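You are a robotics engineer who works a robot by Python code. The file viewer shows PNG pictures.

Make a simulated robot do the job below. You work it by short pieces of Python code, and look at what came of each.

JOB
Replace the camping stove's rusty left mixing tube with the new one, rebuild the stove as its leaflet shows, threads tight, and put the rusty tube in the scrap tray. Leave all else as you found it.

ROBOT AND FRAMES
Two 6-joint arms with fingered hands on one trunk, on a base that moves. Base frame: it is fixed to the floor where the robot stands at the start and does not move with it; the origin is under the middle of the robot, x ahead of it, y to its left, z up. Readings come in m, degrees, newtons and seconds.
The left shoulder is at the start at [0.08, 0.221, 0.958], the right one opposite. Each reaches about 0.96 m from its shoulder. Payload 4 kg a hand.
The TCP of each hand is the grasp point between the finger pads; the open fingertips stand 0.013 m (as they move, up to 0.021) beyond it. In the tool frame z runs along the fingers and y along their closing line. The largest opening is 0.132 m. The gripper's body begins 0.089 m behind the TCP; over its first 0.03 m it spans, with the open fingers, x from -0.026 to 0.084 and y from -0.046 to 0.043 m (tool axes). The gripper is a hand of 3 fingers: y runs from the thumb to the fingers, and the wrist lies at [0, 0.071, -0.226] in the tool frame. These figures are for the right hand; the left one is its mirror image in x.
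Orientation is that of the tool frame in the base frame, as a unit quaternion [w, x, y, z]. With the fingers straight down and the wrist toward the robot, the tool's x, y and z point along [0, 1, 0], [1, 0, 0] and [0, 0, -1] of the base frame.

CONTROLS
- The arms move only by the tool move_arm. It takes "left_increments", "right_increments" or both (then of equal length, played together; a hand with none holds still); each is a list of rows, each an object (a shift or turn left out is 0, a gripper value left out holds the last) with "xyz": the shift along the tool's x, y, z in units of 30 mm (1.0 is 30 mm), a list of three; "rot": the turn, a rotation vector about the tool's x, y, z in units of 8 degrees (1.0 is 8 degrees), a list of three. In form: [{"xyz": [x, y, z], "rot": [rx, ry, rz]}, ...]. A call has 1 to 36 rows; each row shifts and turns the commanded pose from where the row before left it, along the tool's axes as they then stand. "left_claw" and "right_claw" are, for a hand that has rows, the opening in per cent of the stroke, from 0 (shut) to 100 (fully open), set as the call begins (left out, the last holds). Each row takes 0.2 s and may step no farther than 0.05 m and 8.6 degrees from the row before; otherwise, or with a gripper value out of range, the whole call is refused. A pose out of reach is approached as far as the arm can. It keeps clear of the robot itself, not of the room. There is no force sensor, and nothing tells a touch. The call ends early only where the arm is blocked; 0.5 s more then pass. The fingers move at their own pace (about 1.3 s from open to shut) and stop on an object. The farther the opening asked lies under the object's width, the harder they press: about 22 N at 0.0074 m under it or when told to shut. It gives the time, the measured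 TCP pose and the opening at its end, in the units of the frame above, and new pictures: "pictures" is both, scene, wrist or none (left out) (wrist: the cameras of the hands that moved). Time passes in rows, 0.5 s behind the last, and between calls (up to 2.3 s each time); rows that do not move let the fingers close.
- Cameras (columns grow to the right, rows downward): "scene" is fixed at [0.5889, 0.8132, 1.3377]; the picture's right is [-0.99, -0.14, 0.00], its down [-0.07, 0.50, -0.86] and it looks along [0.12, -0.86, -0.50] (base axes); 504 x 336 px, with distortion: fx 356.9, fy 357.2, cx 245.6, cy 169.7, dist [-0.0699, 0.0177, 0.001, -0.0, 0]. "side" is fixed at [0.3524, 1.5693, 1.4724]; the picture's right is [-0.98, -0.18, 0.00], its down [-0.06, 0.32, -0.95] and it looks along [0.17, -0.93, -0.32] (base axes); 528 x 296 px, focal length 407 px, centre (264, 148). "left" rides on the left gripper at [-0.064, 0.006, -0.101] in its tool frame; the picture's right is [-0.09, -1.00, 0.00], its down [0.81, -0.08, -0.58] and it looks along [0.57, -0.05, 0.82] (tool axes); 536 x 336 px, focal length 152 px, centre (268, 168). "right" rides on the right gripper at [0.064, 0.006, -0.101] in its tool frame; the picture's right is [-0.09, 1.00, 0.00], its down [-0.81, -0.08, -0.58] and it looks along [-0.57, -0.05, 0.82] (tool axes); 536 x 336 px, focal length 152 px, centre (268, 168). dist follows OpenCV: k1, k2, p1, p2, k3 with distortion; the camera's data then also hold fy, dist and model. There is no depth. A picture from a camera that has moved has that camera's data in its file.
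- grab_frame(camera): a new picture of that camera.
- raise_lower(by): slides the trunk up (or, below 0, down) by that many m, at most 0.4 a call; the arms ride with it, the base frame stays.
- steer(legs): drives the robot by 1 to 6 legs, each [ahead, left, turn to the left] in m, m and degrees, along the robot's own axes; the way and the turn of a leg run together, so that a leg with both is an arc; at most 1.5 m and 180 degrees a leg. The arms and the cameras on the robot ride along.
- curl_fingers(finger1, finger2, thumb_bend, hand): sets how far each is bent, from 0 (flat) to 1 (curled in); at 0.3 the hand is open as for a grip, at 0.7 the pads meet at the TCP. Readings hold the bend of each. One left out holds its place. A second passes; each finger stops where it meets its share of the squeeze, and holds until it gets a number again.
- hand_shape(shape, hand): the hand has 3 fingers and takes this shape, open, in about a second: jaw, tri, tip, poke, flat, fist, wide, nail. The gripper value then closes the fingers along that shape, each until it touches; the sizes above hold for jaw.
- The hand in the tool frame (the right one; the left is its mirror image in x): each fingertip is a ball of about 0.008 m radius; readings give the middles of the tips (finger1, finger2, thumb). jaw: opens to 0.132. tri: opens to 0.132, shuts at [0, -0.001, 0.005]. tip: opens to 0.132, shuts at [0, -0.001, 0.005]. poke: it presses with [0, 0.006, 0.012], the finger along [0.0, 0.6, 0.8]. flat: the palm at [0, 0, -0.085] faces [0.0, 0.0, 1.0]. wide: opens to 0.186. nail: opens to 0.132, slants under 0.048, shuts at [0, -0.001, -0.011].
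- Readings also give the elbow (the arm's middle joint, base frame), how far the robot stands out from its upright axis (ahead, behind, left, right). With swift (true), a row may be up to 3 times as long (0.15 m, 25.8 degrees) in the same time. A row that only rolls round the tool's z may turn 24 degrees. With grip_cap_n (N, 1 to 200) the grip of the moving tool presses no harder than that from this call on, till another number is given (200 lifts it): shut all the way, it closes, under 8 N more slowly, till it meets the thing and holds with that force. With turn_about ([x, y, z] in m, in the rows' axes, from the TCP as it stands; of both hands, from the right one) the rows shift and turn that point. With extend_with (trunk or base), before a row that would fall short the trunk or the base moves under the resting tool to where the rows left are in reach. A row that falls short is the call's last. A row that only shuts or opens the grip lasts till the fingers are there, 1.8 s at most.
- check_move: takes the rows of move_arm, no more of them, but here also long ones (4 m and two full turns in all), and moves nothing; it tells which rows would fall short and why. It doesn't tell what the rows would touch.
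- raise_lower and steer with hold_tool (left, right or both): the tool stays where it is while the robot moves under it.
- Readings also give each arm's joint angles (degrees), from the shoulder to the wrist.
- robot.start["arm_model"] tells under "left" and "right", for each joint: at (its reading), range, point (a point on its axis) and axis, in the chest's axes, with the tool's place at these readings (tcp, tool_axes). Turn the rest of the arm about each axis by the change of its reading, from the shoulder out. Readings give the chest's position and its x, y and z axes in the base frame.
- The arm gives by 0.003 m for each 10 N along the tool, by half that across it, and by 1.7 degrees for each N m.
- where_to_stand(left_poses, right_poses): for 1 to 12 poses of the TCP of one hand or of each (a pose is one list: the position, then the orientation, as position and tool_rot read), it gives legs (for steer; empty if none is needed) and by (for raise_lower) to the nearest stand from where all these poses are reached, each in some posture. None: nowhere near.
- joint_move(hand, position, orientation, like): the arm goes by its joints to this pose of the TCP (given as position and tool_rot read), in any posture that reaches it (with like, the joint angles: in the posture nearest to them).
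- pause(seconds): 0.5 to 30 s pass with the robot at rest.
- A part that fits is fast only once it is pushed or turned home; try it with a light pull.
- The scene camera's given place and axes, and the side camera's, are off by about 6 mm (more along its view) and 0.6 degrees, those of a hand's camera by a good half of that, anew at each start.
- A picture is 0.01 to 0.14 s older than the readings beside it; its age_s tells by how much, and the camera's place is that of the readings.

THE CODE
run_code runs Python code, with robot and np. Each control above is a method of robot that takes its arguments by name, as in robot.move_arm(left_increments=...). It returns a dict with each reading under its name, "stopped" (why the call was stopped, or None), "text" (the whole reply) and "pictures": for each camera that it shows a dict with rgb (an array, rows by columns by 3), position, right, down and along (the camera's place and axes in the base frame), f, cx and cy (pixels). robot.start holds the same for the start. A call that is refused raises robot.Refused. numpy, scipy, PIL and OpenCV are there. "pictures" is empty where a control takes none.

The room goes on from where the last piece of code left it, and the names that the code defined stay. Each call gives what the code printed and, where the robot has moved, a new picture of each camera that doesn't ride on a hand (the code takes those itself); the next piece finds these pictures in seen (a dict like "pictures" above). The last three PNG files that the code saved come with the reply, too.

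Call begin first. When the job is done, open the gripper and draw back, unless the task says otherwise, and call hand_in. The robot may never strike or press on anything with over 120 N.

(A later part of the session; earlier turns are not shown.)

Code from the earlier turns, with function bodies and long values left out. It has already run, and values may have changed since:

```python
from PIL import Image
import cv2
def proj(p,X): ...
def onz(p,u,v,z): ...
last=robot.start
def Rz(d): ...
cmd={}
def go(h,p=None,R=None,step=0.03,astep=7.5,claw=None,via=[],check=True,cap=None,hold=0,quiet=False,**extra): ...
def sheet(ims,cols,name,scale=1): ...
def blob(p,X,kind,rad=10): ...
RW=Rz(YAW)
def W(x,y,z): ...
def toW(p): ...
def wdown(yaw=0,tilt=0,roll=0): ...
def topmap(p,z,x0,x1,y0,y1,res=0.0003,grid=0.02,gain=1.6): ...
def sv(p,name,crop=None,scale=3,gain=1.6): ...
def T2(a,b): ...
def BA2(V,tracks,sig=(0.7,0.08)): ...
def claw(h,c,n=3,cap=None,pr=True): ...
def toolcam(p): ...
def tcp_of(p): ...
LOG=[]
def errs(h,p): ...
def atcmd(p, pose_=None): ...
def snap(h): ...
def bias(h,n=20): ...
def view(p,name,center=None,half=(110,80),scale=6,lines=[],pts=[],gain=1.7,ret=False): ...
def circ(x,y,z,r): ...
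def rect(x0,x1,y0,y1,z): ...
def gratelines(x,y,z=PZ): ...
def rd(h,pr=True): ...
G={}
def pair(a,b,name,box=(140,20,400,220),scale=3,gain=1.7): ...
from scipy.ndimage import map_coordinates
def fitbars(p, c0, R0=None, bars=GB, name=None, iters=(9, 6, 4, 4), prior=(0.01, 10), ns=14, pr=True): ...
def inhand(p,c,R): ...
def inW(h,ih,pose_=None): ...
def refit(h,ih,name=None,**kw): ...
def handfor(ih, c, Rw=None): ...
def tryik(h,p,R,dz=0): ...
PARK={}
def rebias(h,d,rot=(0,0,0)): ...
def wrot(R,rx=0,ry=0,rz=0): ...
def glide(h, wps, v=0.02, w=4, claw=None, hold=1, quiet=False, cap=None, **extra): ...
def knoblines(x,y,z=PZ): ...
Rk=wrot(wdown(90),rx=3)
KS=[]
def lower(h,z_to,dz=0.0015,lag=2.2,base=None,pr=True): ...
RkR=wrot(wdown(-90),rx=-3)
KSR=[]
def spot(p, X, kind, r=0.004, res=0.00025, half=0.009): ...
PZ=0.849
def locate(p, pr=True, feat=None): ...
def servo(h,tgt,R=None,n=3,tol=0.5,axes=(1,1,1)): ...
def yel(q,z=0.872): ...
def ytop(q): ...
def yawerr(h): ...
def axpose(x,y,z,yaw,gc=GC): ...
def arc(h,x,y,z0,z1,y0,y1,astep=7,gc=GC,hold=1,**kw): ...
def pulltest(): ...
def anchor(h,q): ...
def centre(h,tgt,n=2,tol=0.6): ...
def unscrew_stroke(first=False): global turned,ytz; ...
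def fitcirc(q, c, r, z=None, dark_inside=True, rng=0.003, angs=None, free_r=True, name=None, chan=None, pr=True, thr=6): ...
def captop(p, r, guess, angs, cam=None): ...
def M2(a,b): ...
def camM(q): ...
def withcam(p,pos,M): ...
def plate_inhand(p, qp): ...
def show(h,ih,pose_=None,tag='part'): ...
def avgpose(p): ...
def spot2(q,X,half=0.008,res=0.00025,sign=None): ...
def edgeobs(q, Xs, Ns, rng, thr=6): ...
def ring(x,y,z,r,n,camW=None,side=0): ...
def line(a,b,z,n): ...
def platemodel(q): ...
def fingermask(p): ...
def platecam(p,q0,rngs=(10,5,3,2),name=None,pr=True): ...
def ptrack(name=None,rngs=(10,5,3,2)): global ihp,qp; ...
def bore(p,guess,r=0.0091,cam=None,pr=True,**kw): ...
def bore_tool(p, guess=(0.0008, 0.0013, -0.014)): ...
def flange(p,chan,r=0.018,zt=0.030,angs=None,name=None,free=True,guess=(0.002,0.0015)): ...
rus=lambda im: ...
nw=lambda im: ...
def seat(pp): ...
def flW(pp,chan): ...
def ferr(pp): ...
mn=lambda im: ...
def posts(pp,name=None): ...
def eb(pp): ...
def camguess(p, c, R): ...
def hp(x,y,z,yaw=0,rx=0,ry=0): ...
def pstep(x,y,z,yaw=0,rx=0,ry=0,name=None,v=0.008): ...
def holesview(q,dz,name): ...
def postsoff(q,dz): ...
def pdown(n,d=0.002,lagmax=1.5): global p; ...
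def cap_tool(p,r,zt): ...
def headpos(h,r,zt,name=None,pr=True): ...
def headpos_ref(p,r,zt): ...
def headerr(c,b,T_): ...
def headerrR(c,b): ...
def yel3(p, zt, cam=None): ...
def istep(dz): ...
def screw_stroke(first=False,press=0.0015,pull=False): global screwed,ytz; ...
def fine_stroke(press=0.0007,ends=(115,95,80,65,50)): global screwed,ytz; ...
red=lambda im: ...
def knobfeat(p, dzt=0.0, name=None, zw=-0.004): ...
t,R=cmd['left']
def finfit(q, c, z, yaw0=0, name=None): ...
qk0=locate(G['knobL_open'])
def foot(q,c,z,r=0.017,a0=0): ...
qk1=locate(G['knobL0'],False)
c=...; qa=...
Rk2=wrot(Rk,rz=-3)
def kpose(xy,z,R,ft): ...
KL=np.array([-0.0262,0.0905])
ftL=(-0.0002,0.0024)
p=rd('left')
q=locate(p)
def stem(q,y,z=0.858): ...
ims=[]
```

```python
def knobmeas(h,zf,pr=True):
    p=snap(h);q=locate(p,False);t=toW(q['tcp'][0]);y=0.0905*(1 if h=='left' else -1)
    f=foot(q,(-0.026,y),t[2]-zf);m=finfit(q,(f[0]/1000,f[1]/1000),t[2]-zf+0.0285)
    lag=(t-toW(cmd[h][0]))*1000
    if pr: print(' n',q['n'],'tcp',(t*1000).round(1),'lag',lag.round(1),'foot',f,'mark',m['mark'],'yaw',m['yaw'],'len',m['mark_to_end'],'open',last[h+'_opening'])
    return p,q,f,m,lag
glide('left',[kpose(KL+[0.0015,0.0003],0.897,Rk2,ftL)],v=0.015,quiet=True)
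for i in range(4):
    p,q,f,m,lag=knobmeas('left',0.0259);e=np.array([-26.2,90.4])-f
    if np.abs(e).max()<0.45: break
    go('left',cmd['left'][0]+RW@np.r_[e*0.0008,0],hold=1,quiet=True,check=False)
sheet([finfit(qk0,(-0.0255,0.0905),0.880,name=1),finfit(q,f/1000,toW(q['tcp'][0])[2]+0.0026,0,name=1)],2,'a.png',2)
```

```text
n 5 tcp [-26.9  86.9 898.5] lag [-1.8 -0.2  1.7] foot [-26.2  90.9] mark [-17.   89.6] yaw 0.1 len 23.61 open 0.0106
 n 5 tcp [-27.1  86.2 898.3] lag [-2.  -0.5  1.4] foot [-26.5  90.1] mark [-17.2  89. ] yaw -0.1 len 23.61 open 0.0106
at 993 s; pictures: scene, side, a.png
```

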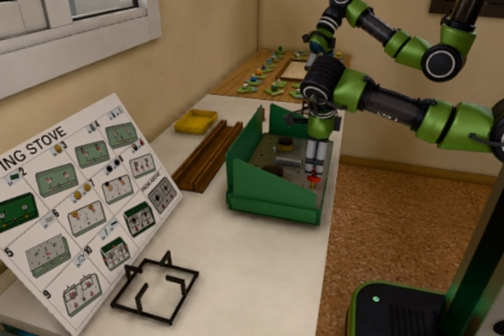

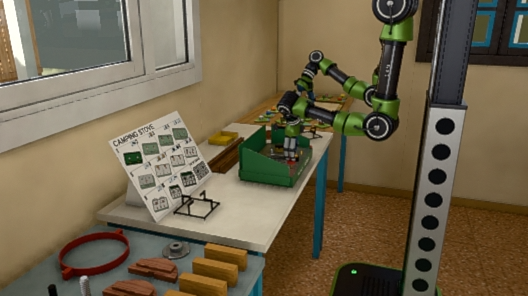

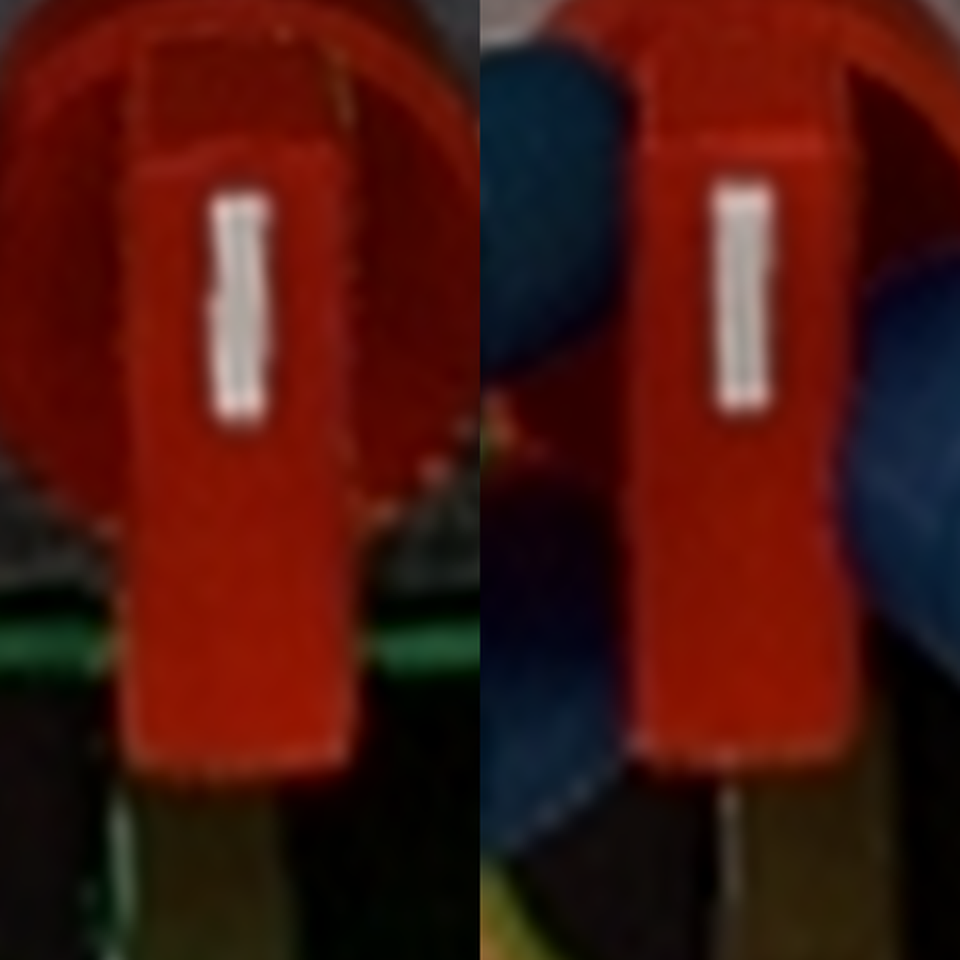

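```python
t,R=cmd['left'];fp=t+R@np.array([0,0.0024,0.0259]);R2=wrot(R,rx=-1.3)
go('left',fp-R2@np.array([0,0.0024,0.0259])+RW@np.array([0.0002,0.0005,-0.003]),R2,hold=1,quiet=True,check=False)
p,q,f,m,lag=knobmeas('left',0.0259)
for i in range(14):
    go('left',cmd['left'][0]-[0,0,0.002],hold=1,quiet=True,check=False)
    p,q,f,m,lag=knobmeas('left',0.0259)
    if lag[2]>4.5: break
print(finfit(q,(-0.026,0.0905),0.880),foot(q,(-0.026,0.0905),0.851))
sv(p,'a.png',crop=(190,70,350,210),scale=7,gain=1.8)
```

```text
n 5 tcp [-26.4  86.6 895.3] lag [-1.5 -1.2  1.4] foot [-25.8  90. ] mark [-16.4  89.4] yaw 0.0 len 23.68 open 0.0106
 n 5 tcp [-26.7  86.9 893.2] lag [-1.8 -0.9  1.2] foot [-26.   90.2] mark [-16.7  89.7] yaw 0.0 len 23.64 open 0.0106
 n 5 tcp [-26.9  87.  892.6] lag [-2.  -0.7  2.7] foot [-26.2  90.5] mark [-16.9  89.8] yaw 0.0 len 23.67 open 0.0106
 n 5 tcp [-27.3  87.6 890. ] lag [-2.4 -0.2  2.1] foot [-26.6  90.9] mark [-17.3  90.4] yaw 0.0 len 23.7 open 0.0106
 n 5 tcp [-26.5  87.4 887.1] lag [-1.6 -0.4  1.2] foot [-25.8  90.7] mark [-16.5  90.2] yaw -0.1 len 23.65 open 0.0106
 n 5 tcp [-26.8  86.9 885.1] lag [-1.9 -0.9  1.2] foot [-26.1  90.2] mark [-16.9  89.7] yaw -0.3 len 23.64 open 0.0106
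 n 5 tcp [-27.   87.4 883.7] lag [-2.1 -0.4  1.8] foot [-26.3  90.8] mark [-17.1  90.2] yaw -0.3 len 23.55 open 0.0106
 n 5 tcp [-27.2  87.7 882.3] lag [-2.3 -0.1  2.3] foot [-26.4  90.6] mark [-17.3  90.4] yaw -0.3 len 23.62 open 0.0106
 n 5 tcp [-26.7  87.4 879.8] lag [-1.8 -0.4  1.9] foot [-25.9  90.7] mark [-16.8  90.2] yaw -0.3 len 23.53 open 0.0106
 n 5 tcp [-26.9  87.2 878.4] lag [-2.  -0.5  2.5] foot [-26.   90.4] mark [-17.2  90.2] yaw 1.2 len 23.35 open 0.0107
 n 5 tcp [-26.9  87.  878.4] lag [-2.  -0.7  4.5] foot [-26.   90.4] mark [-17.2  90.2] yaw -1.0 len 23.54 open 0.0107
{'mark': array([-17.7,  90.2]), 'yaw': np.float64(-1.0), 'len': np.float64(10.99), 'mark_to_end': np.float64(23.76)} [-26.6  90.4]
at 1000 s; pictures: scene, side, a.png
```

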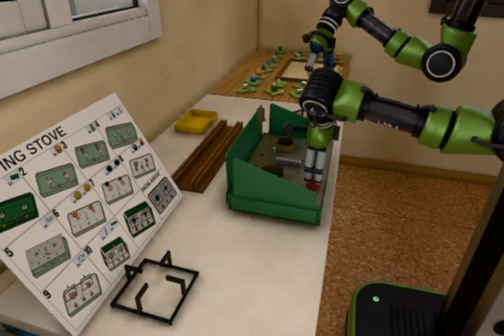

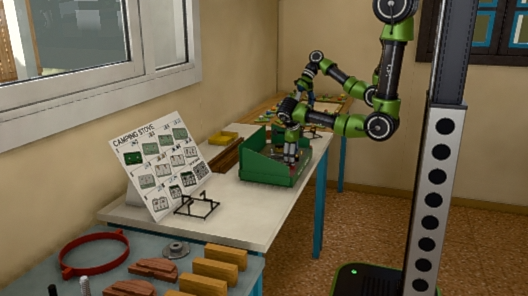

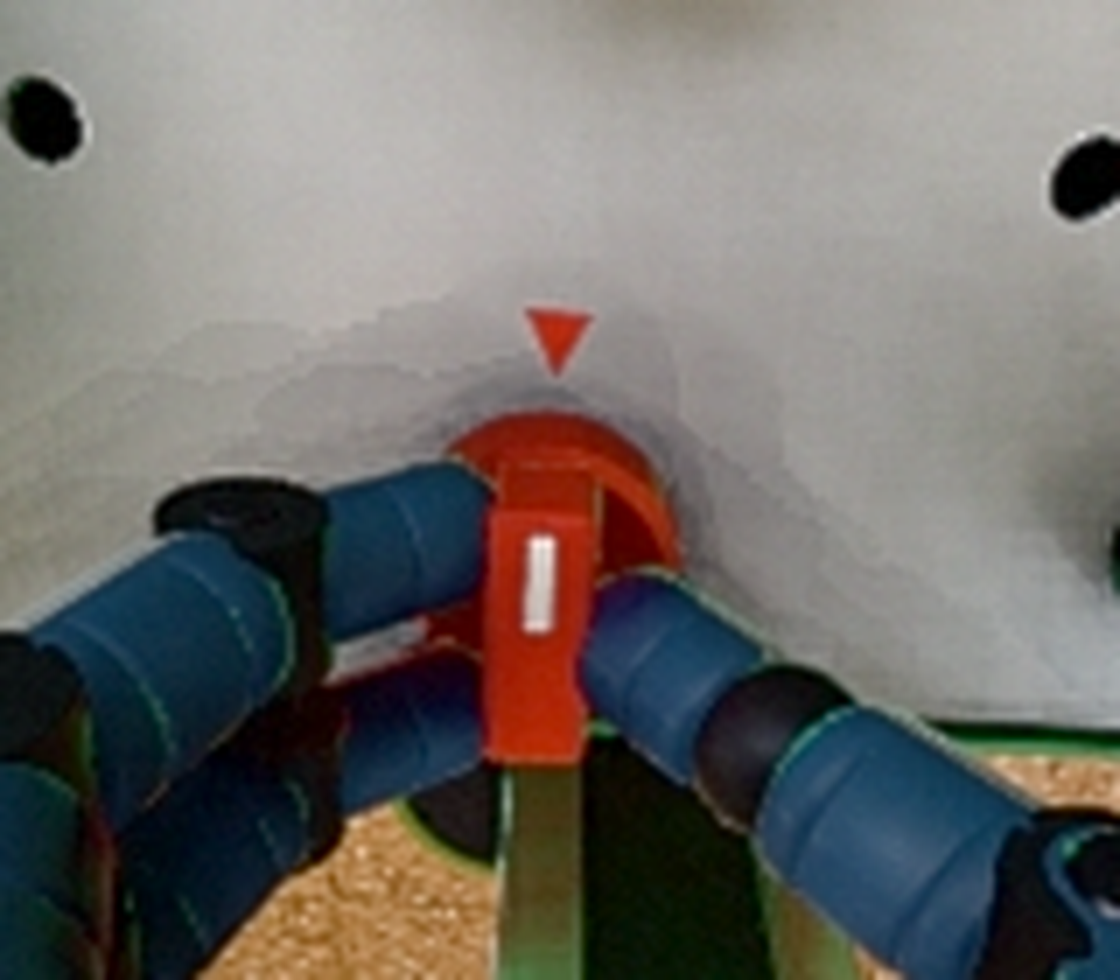

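```python
def kstep(h,dz,zf):
    go(h,cmd[h][0]+[0,0,dz],hold=1,quiet=True,check=False);p,q,f,m,lag=knobmeas(h,zf);y=0.0905*(1 if h=='left' else -1)
    print('    at seated heights: mark',finfit(q,(-0.026,y),0.880)['mark'],'foot',foot(q,(-0.026,y),0.851));return p,q,lag
for dz in(-0.0015,-0.0015,0.003,0.003,0.0015,0.001): p,q,lag=kstep('left',dz,0.0259)
```

```text
n 5 tcp [-26.8  87.  878.3] lag [-1.9 -0.7  5.9] foot [-26.2  90.5] mark [-17.1  90.2] yaw -1.4 len 23.59 open 0.0109
    at seated heights: mark [-17.6  90.2] foot [-26.7  90.5]
 n 5 tcp [-26.9  87.  878.2] lag [-2.  -0.8  7.3] foot [-26.2  90.4] mark [-17.1  90.2] yaw -1.5 len 23.65 open 0.0109
    at seated heights: mark [-17.6  90.2] foot [-26.7  90.4]
 n 5 tcp [-26.8  86.9 878.2] lag [-1.9 -0.8  4.3] foot [-26.2  90.4] mark [-17.2  90.3] yaw -1.6 len 23.65 open 0.0109
    at seated heights: mark [-17.6  90.3] foot [-26.6  90.4]
 n 5 tcp [-26.8  87.  878.3] lag [-1.9 -0.7  1.4] foot [-26.1  90.4] mark [-17.1  90.3] yaw -1.5 len 23.61 open 0.0109
    at seated heights: mark [-17.6  90.3] foot [-26.6  90.5]
 n 5 tcp [-26.9  87.2 878.6] lag [-2.  -0.5  0.2] foot [-26.1  90.4] mark [-17.2  90.3] yaw 0.1 len 23.23 open 0.0103
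    at seated heights: mark [-17.8  90.3] foot [-26.7  90.5]
 n 5 tcp [-27.   87.2 878.6] lag [-2.1 -0.5 -0.8] foot [-26.1  90.6] mark [-17.1  90.3] yaw 0.8 len 23.26 open 0.0103
    at seated heights: mark [-17.8  90.3] foot [-26.8  90.6]
at 1004 s; pictures: scene, side
```

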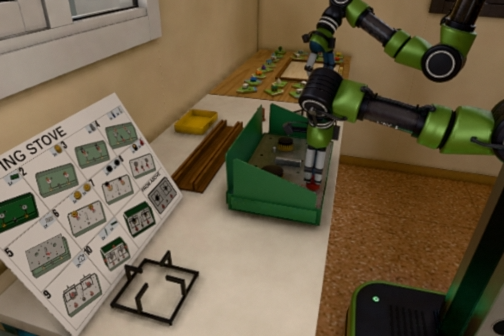

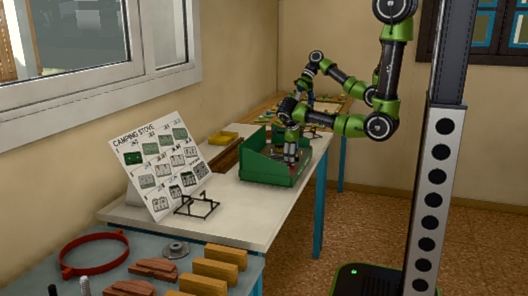

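```python
for dz in(-0.0045,0.002): p,q,lag=kstep('left',dz,0.0259)
claw('left',24,3,pr=False)
p=snap('left');q=locate(p);print(finfit(q,(-0.026,0.0905),0.880),foot(q,(-0.026,0.0905),0.851));G['knobL_back']=p
sheet([finfit(qk0,(-0.0255,0.0905),0.880,name=1),finfit(q,(-0.0261,0.0904),0.880,0,name=1)],2,'a.png',2)
glide('left',[(cmd['left'][0]+[0,0,0.04],None),(W(-0.01,0.11,0.99),wdown(95)),(W(0.12,0.33,1.0),wdown(110))],v=0.025,w=5)
pK,RK=PARK['knobR']
glide('right',[(pK+[0,0,0.10],RK),(pK+[0,0,0.02],RK)],v=0.02,w=5,claw=24)
p=rd('right')
for k in('knobR_open','knobR0','knobR_park'): print(k,knobfeat(G[k]))
print([knobfeat(x).tolist() for x in KSR])
print(knobfeat(p,0.02))
sv(p,'b.png')
```

```text
n 5 tcp [-26.9  87.1 878.4] lag [-2.  -0.6  3.5] foot [-26.1  90.5] mark [-17.2  90.3] yaw -1.2 len 23.38 open 0.0103
    at seated heights: mark [-17.8  90.4] foot [-26.7  90.5]
 n 5 tcp [-26.9  87.1 878.5] lag [-2.  -0.6  1.6] foot [-26.   90.5] mark [-17.2  90.3] yaw -1.0 len 23.43 open 0.0103
    at seated heights: mark [-17.8  90.3] foot [-26.6  90.5]
  loc n 5 tcp [-25.9  86.3 878.3] shift [-0.65 -0.86  0.43  0.04  0.    0.09] res 0.47
{'mark': array([-17.6,  90.5]), 'yaw': np.float64(-0.8), 'len': np.float64(11.19), 'mark_to_end': np.float64(23.66)} [-26.6  90.4]
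left at [0.6979 0.267  1.0016] err mm [-1.5  0.6  1.6] rot err [ 0.  -0.2  0.1] open 0.032 t 1010.4
right at [ 0.4726 -0.3194  0.8462] err mm [-0.9 -2.1  1.7] rot err [ 0.2 -0.  -0. ] open 0.0309 t 1013.4
 cmd [ -20.  -280.   844.5] err [-0.9 -2.2  1.9] rot [0.14 0.03 0.05] open 0.0309 chest z 1.4781 t 1013.4
knobR_open [10.7  1.4  1.2 -0.3]
knobR0 [11.1  1.   1.5 -0.7]
knobR_park [11.4  0.9  1.5 -0.5]
[[11.1, 0.6, 1.5, -1.0], [11.2, 0.6, 1.5, -0.9], [11.1, 0.6, 1.5, -1.0], [11.1, 0.7, 1.4, -1.1], [11.1, 0.7, 1.4, -1.0], [11.2, 0.7, 1.3, -1.0]]
[11.3 -2.7  0.7 -4.6]
at 1013 s; pictures: scene, side, a.png, b.png
```

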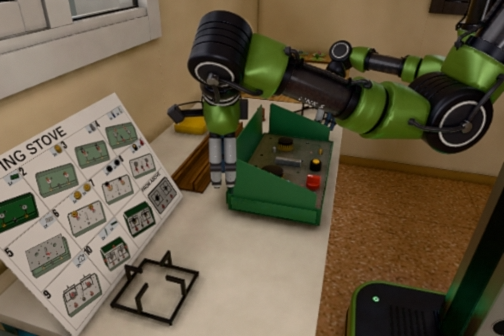

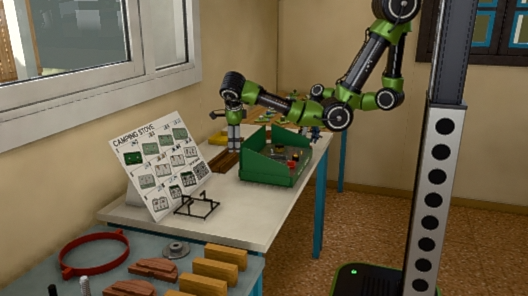

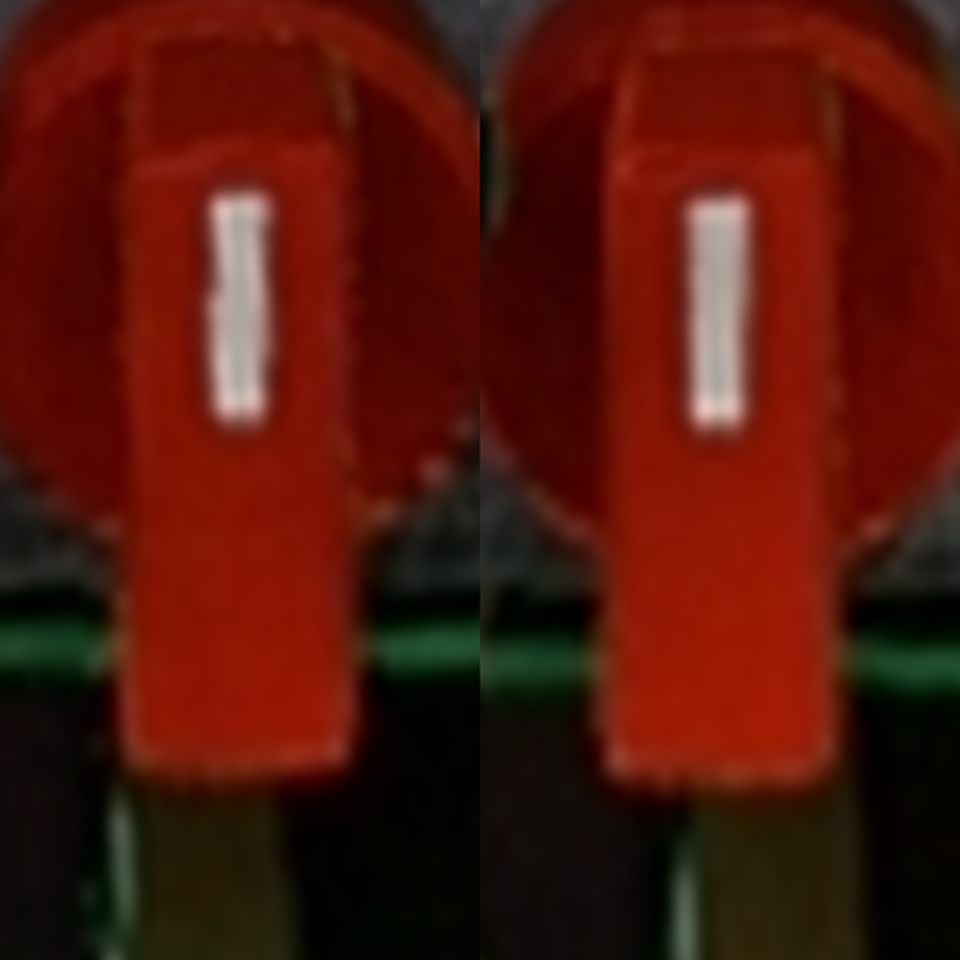

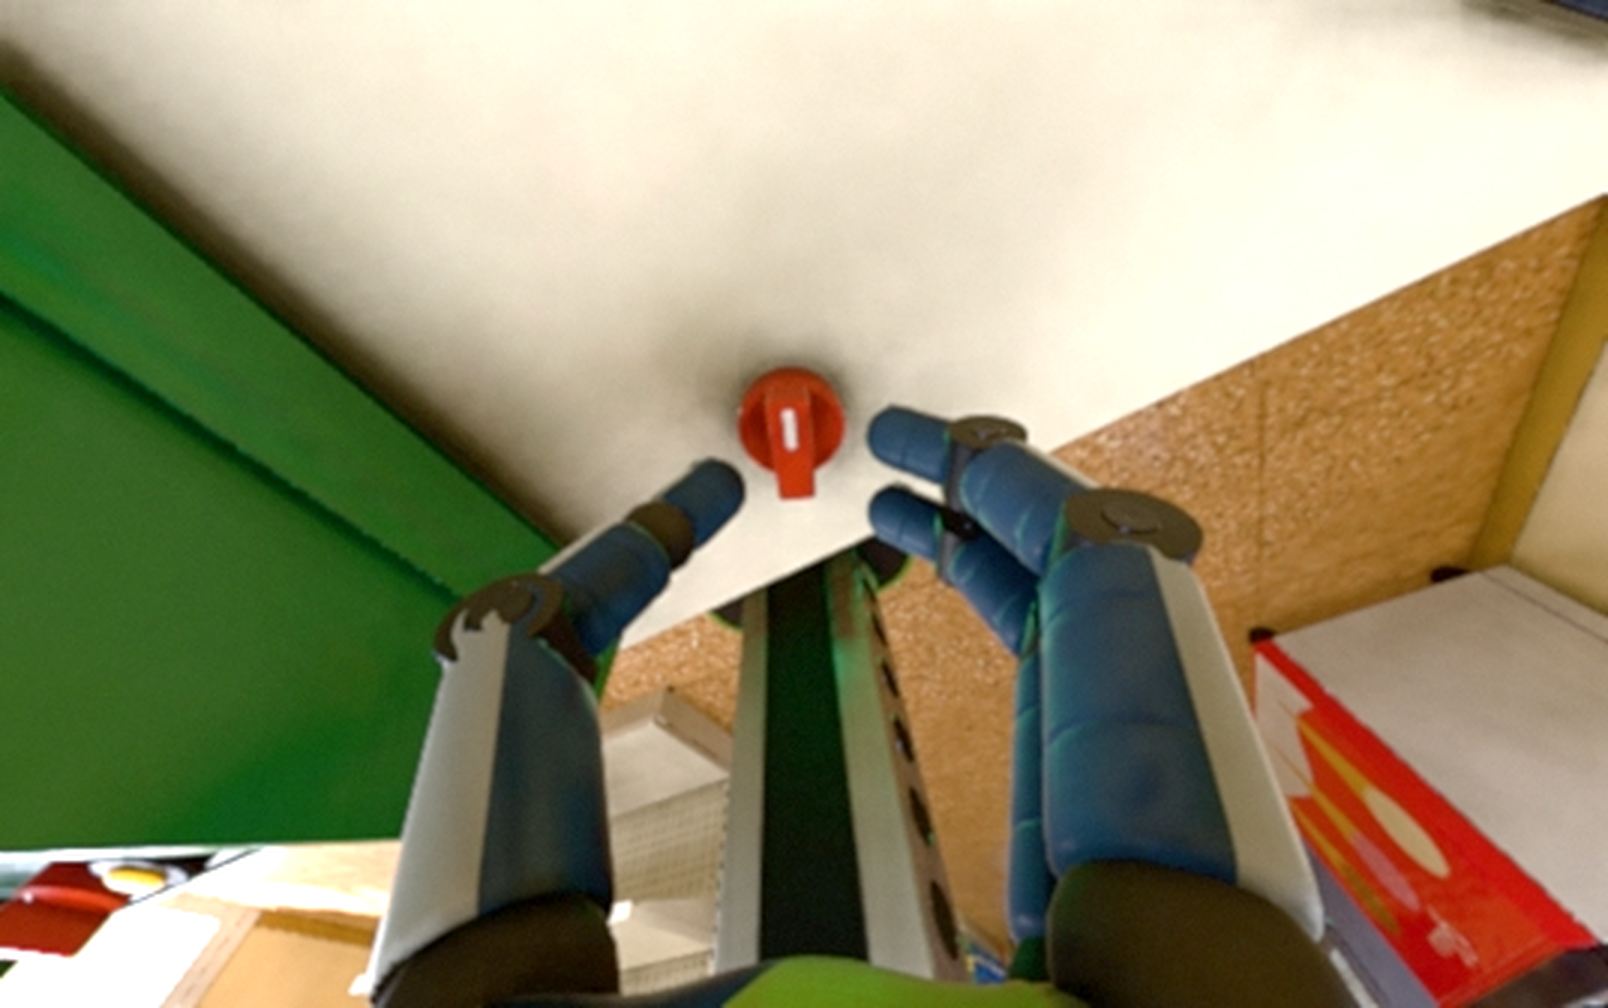

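```python
t,R=cmd['right'];go('right',pK+R@np.array([0,-0.0030,0])+[0,0,0.004],step=0.008,hold=1,quiet=True,check=False)
p=rd('right');f=knobfeat(p,0.004);print(f)
d=np.array([f[2]-0.8,f[3]-0.3])/1000
t,R=cmd['right'];go('right',t+R@np.r_[d*0.9,0]-[0,0,0.004],hold=1,quiet=True,check=False)
p=rd('right');f=knobfeat(p);print(f);pko=p
claw('right',0,3)
p=rd('right');print(knobfeat(p));pkc=p;zfR=(toW(avgpose(pkc)[0])[2]+toW(avgpose(pko)[0])[2])/2-0.80;print('foot below tcp',zfR)
go('right',cmd['right'][0]+[0,0,0.02],step=0.006,hold=1,quiet=True,check=False)
p=rd('right');f=knobfeat(p);print(f)
qa=atcmd(p);c=toW(p['cmd'][0]);print(finfit(qa,c,c[2]+0.0025,-25),foot(qa,c,c[2]-zfR,a0=-25))
Image.fromarray(finfit(qa,c,c[2]+0.0025,-25,name=1)).resize((480,960)).save('b.png')
pair(KSR[5],p,'a.png',box=(210,100,330,200),scale=6.5,gain=1.5)
```

```text
cmd [ -18.7 -277.3  828.3] err [-0.1 -2.4  1.3] rot [ 0.16 -0.   -0.  ] open 0.0309 chest z 1.4781 t 1014.3
[11.   0.8  0.7 -0.6]
 cmd [ -18.5 -276.5  824.3] err [ 0.1 -1.8  1.1] rot [0.14 0.02 0.03] open 0.0309 chest z 1.4781 t 1015.1
[10.2  2.5  0.3  1.1]
right claw 0 open 0.0109 tips [[12.2, 14.4, 4.9], [-11.1, 13.9, 5.1], [-0.2, -8.6, 2.3]] bend [0.66, 0.67, 0.68] t 1016.9
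 cmd [ -18.5 -276.5  824.3] err [ 0.3 -1.9  2.7] rot [ 0.07 -0.07 -0.  ] open 0.0109 chest z 1.4771 t 1016.9
[11.2  3.8  0.7  2.5]
foot below tcp 0.02620761418806561
 cmd [ -18.5 -276.5  844.3] err [-1.  -2.6  1.7] rot [ 0.15 -0.05  0.04] open 0.0101 chest z 1.4771 t 1018.2
[11.5  3.7  1.2  2.2]
{'mark': array([ -10.9, -283.6]), 'yaw': np.float64(-26.0), 'len': np.float64(11.26), 'mark_to_end': np.float64(21.5)} [ -19.  -280.2]
at 1018 s; pictures: scene, side, b.png, a.png
```

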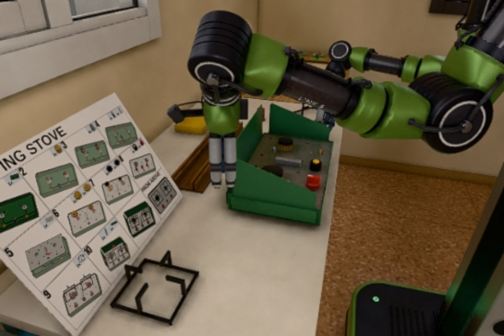

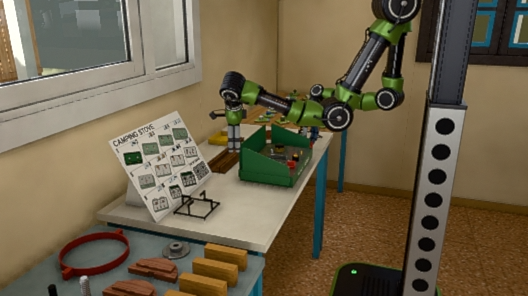

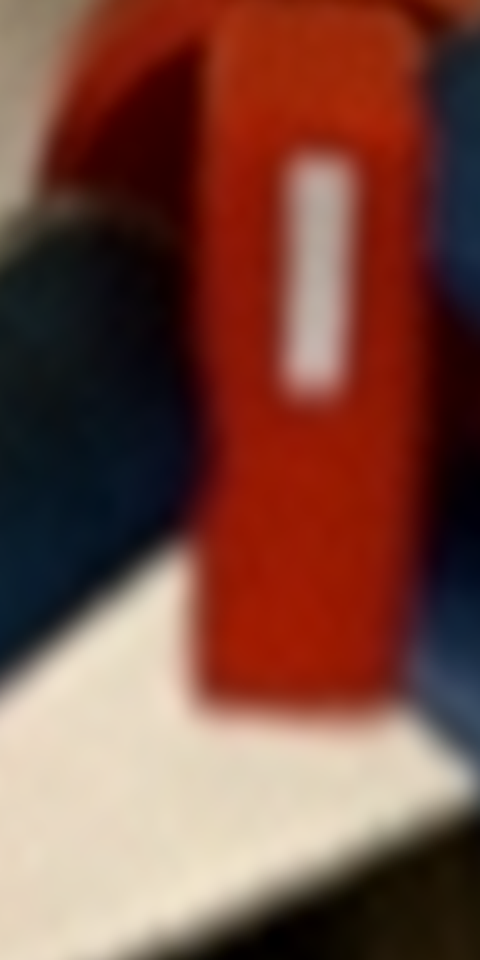

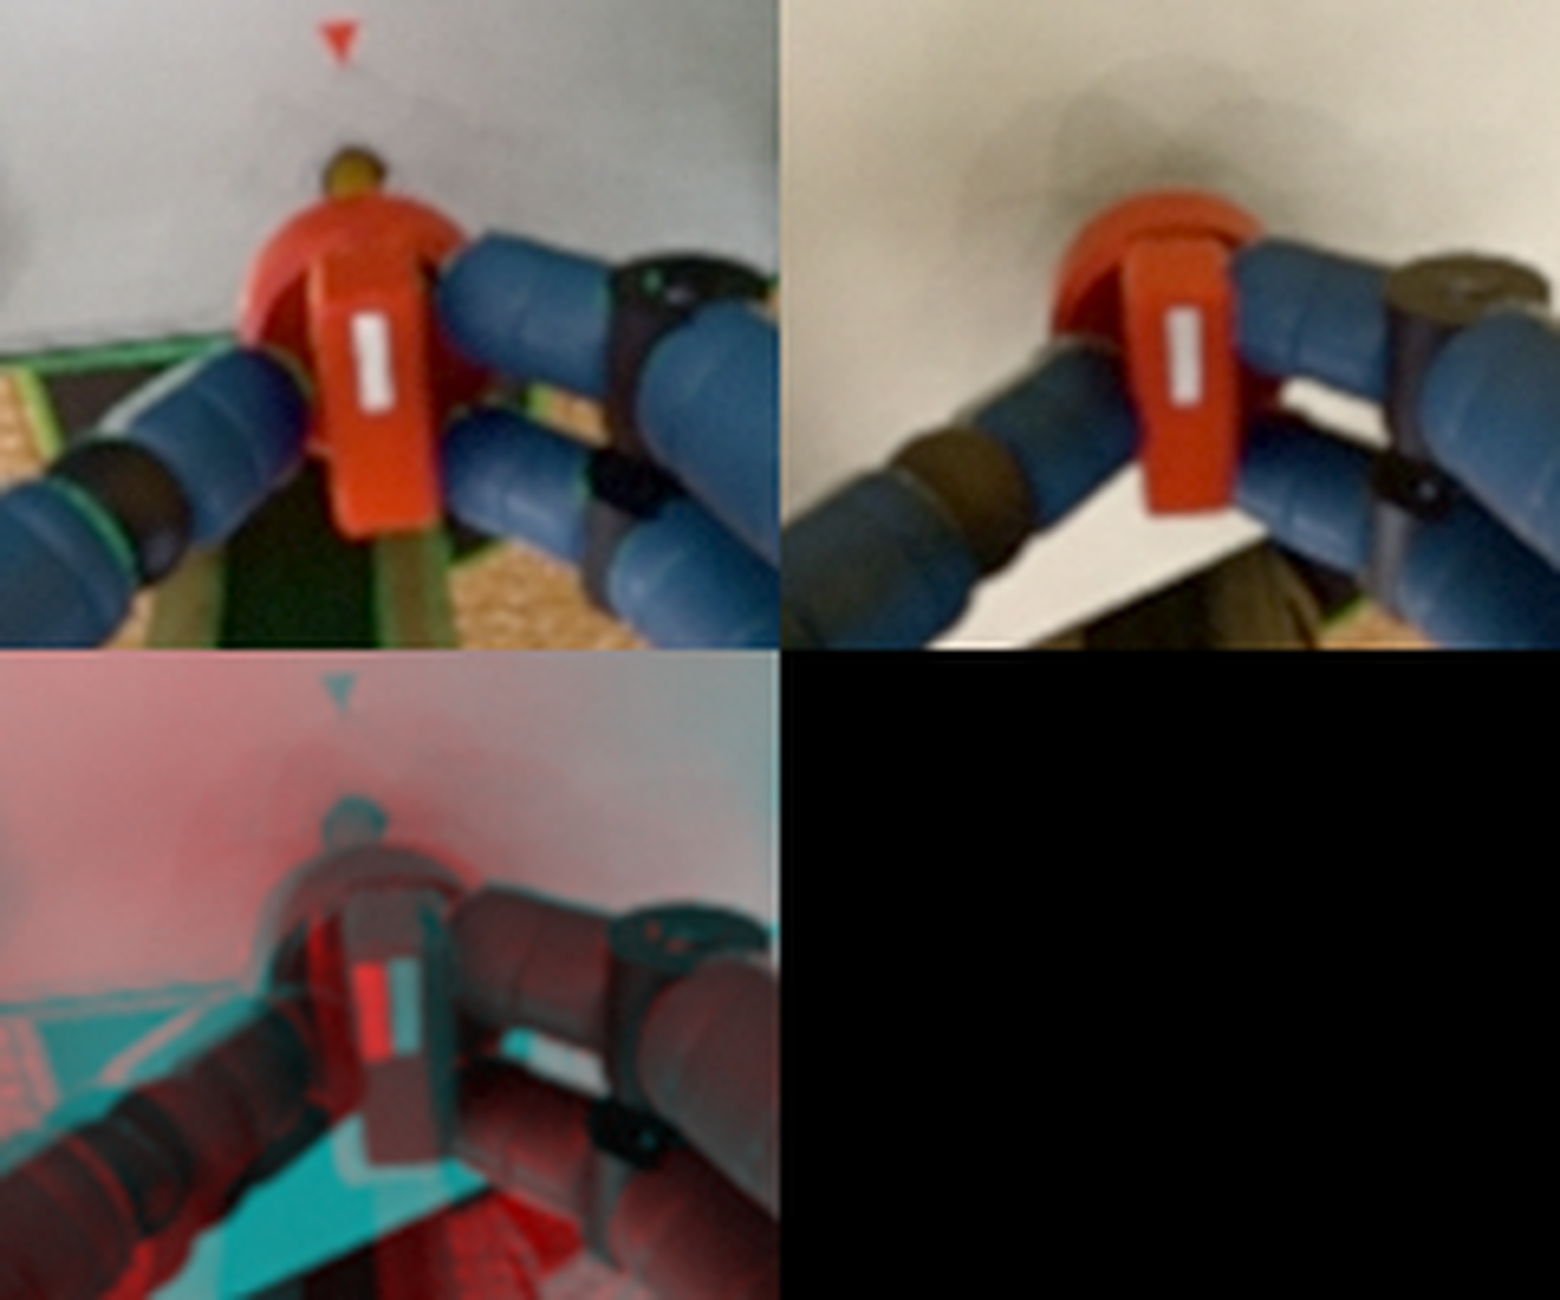

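```python
qkR=locate(G['knobR_open']);mR=finfit(qkR,(-0.0255,-0.0905),0.880);fR=foot(qkR,(-0.0255,-0.0905),0.851);print('seated ref',mR,fR)
RkR2=wrot(RkR,rz=1.3);ftR=(0.0012,0.0022);KR=np.array([fR[0]-0.6,fR[1]])/1000
glide('right',[(cmd['right'][0]+[0,0,0.10],None),(W(-0.02,-0.27,1.0),wrot(RkR,rz=-22)),(W(-0.02,-0.12,1.0),RkR2),kpose(KR,0.955,RkR2,ftR)],v=0.025,w=4)
p=rd('right');q=locate(p);print('stem now',stem(q,-0.0905)[0])
view(q,'b.png',W(-0.026,-0.09,0.86),(50,45),12,[circ(*KR,PZ,0.0065),circ(*KR,0.865,0.003),circ(*KR,0.858,0.004)],gain=2)
glide('right',[kpose(KR+[0.0005,0.002],0.897,RkR2,ftR)],v=0.015,quiet=True)
for i in range(4):
    p,q,f,m,lag=knobmeas('right',0.0262);e=KR*1000-f
    if np.abs(e).max()<0.45: break
    go('right',cmd['right'][0]+RW@np.r_[e*0.0008,0],hold=1,quiet=True,check=False)
sheet([finfit(qkR,fR/1000,0.880,name=1),finfit(q,f/1000,toW(q['tcp'][0])[2]+0.0023,0,name=1)],2,'a.png',2)
```

```text
loc n 5 tcp [-27.2 -88.2 876.4] shift [-1.77  1.29  0.38 -0.04  0.01  0.11] res 0.14
seated ref {'mark': array([-17. , -89.5]), 'yaw': np.float64(0.1), 'len': np.float64(11.86), 'mark_to_end': np.float64(23.63)} [-25.8 -89.4]
right at [ 0.4943 -0.1274  0.9561] err mm [ 0.6 -3.3  1.3] rot err [ 0.1  0.3 -0.2] open 0.0102 t 1022.2
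 cmd [-27.7 -85.9 954.8] err [ 0.4 -3.6  1.4] rot [ 0.06  0.23 -0.15] open 0.0102 chest z 1.4771 t 1022.2
  loc n 6 tcp [-28.4 -87.6 957. ] shift [-0.43  2.32  0.68  0.03  0.01  0.06] res 0.2
stem now [-25.5 -89.8]
b.png crop 216 76 scale 12
 n 5 tcp [-28.  -85.3 899.9] lag [-0.9 -1.4  3. ] foot [-27.2 -88.1] mark [-17.4 -88.8] yaw -0.9 len 23.55 open 0.0102
 n 5 tcp [-28.  -85.7 900. ] lag [-1.5 -0.8  3.1] foot [-27.2 -88.7] mark [-17.4 -89.2] yaw -0.8 len 23.59 open 0.0102
 n 5 tcp [-27.6 -86.5 899.6] lag [-1.7 -1.   2.8] foot [-26.6 -89.5] mark [-17. -90.] yaw -0.8 len 23.57 open 0.0102
at 1025 s; pictures: scene, side, b.png, a.png
```

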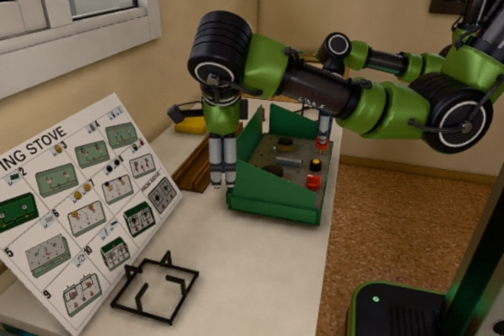

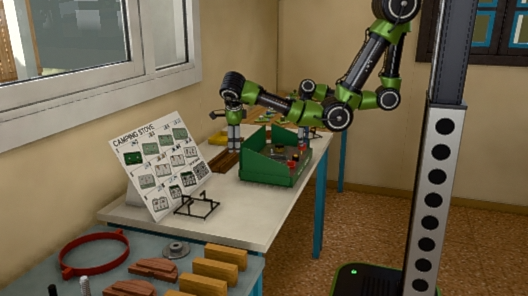

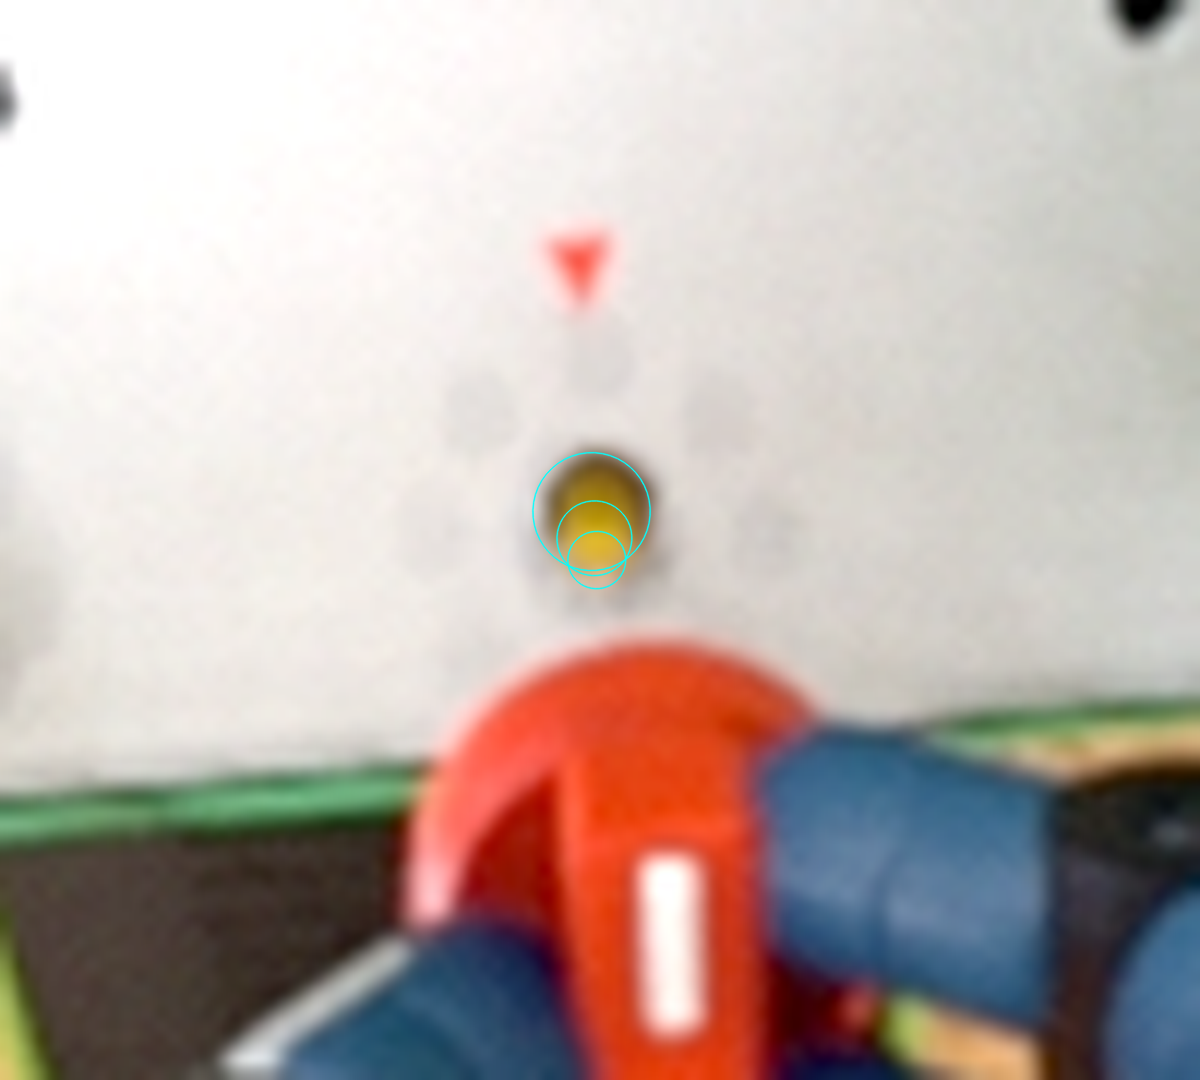

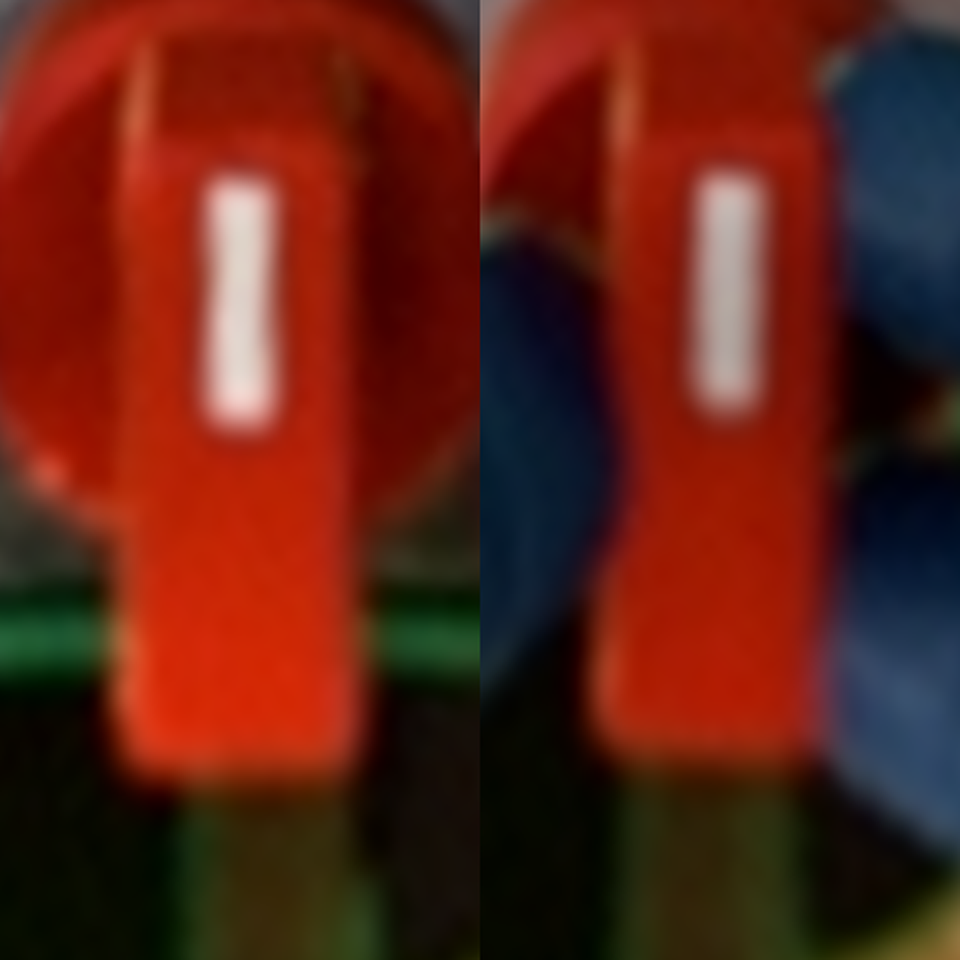

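```python
t,R=cmd['right'];fv=np.array([0.0012,0.0022,0.0262]);fp=t+R@fv;R2=wrot(R,rz=1.2)
go('right',fp-R2@fv+RW@np.array([0.0002,0,-0.004]),R2,hold=1,quiet=True,check=False)
p,q,f,m,lag=knobmeas('right',0.0262)
for i in range(15):
    e=np.array([-26.3,-89.6])-f if toW(q['tcp'][0])[2]>0.892 else np.zeros(2)
    go('right',cmd['right'][0]+RW@np.r_[e*0.0005,-0.002],hold=1,quiet=True,check=False)
    p,q,f,m,lag=knobmeas('right',0.0262)
    if lag[2]>6: break
print(finfit(q,(-0.026,-0.0905),0.880),foot(q,(-0.026,-0.0905),0.851))
sv(p,'a.png',crop=(190,70,350,210),scale=7,gain=1.8)
```

```text
n 5 tcp [-27.3 -86.9 896.4] lag [-1.6 -1.4  3.5] foot [-26.4 -89.8] mark [-16.7 -90.1] yaw 0.4 len 23.64 open 0.0102
 n 5 tcp [-26.6 -87.  894.4] lag [-0.8 -1.6  3.6] foot [-25.6 -90. ] mark [-15.8 -90.3] yaw 0.5 len 23.75 open 0.0102
 n 5 tcp [-26.7 -87.3 892.2] lag [-0.6 -2.1  3.4] foot [-25.7 -90.3] mark [-16.1 -90.2] yaw -1.4 len 23.49 open 0.0101
 n 5 tcp [-27.5 -86.5 889.9] lag [-1.1 -1.7  3.1] foot [-26.5 -89.4] mark [-16.9 -89.5] yaw -1.4 len 23.61 open 0.0105
 n 5 tcp [-27.4 -86.3 886.9] lag [-1.  -1.5  2.1] foot [-26.  -89.5] mark [-16.8 -89.3] yaw -1.5 len 23.41 open 0.0105
 n 5 tcp [-27.4 -86.3 885.1] lag [-1.  -1.4  2.2] foot [-26.1 -89.2] mark [-16.8 -89.3] yaw -0.3 len 23.51 open 0.0104
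 n 5 tcp [-27.7 -86.4 883.9] lag [-1.3 -1.5  3. ] foot [-26.  -89.6] mark [-17.  -89.4] yaw -0.9 len 23.44 open 0.0104
 n 5 tcp [-27.6 -86.4 881.8] lag [-1.2 -1.6  3. ] foot [-25.9 -89.6] mark [-16.8 -89.4] yaw -1.7 len 23.24 open 0.0097
 n 5 tcp [-26.9 -86.4 879.7] lag [-0.5 -1.5  2.8] foot [-25.3 -89.5] mark [-16.1 -89.6] yaw -0.3 len 23.42 open 0.0098
 n 5 tcp [-26.9 -86.4 879.7] lag [-0.5 -1.5  4.8] foot [-25.4 -89.5] mark [-16.1 -89.6] yaw 0.3 len 23.48 open 0.0098
 n 5 tcp [-26.8 -86.3 879.5] lag [-0.4 -1.4  6.7] foot [-25.3 -89.4] mark [-16.  -89.7] yaw 0.4 len 23.65 open 0.0099
{'mark': array([-17.1, -89.8]), 'yaw': np.float64(0.4), 'len': np.float64(11.3), 'mark_to_end': np.float64(24.11)} [-26.2 -89.6]
at 1034 s; pictures: scene, side, a.png
```

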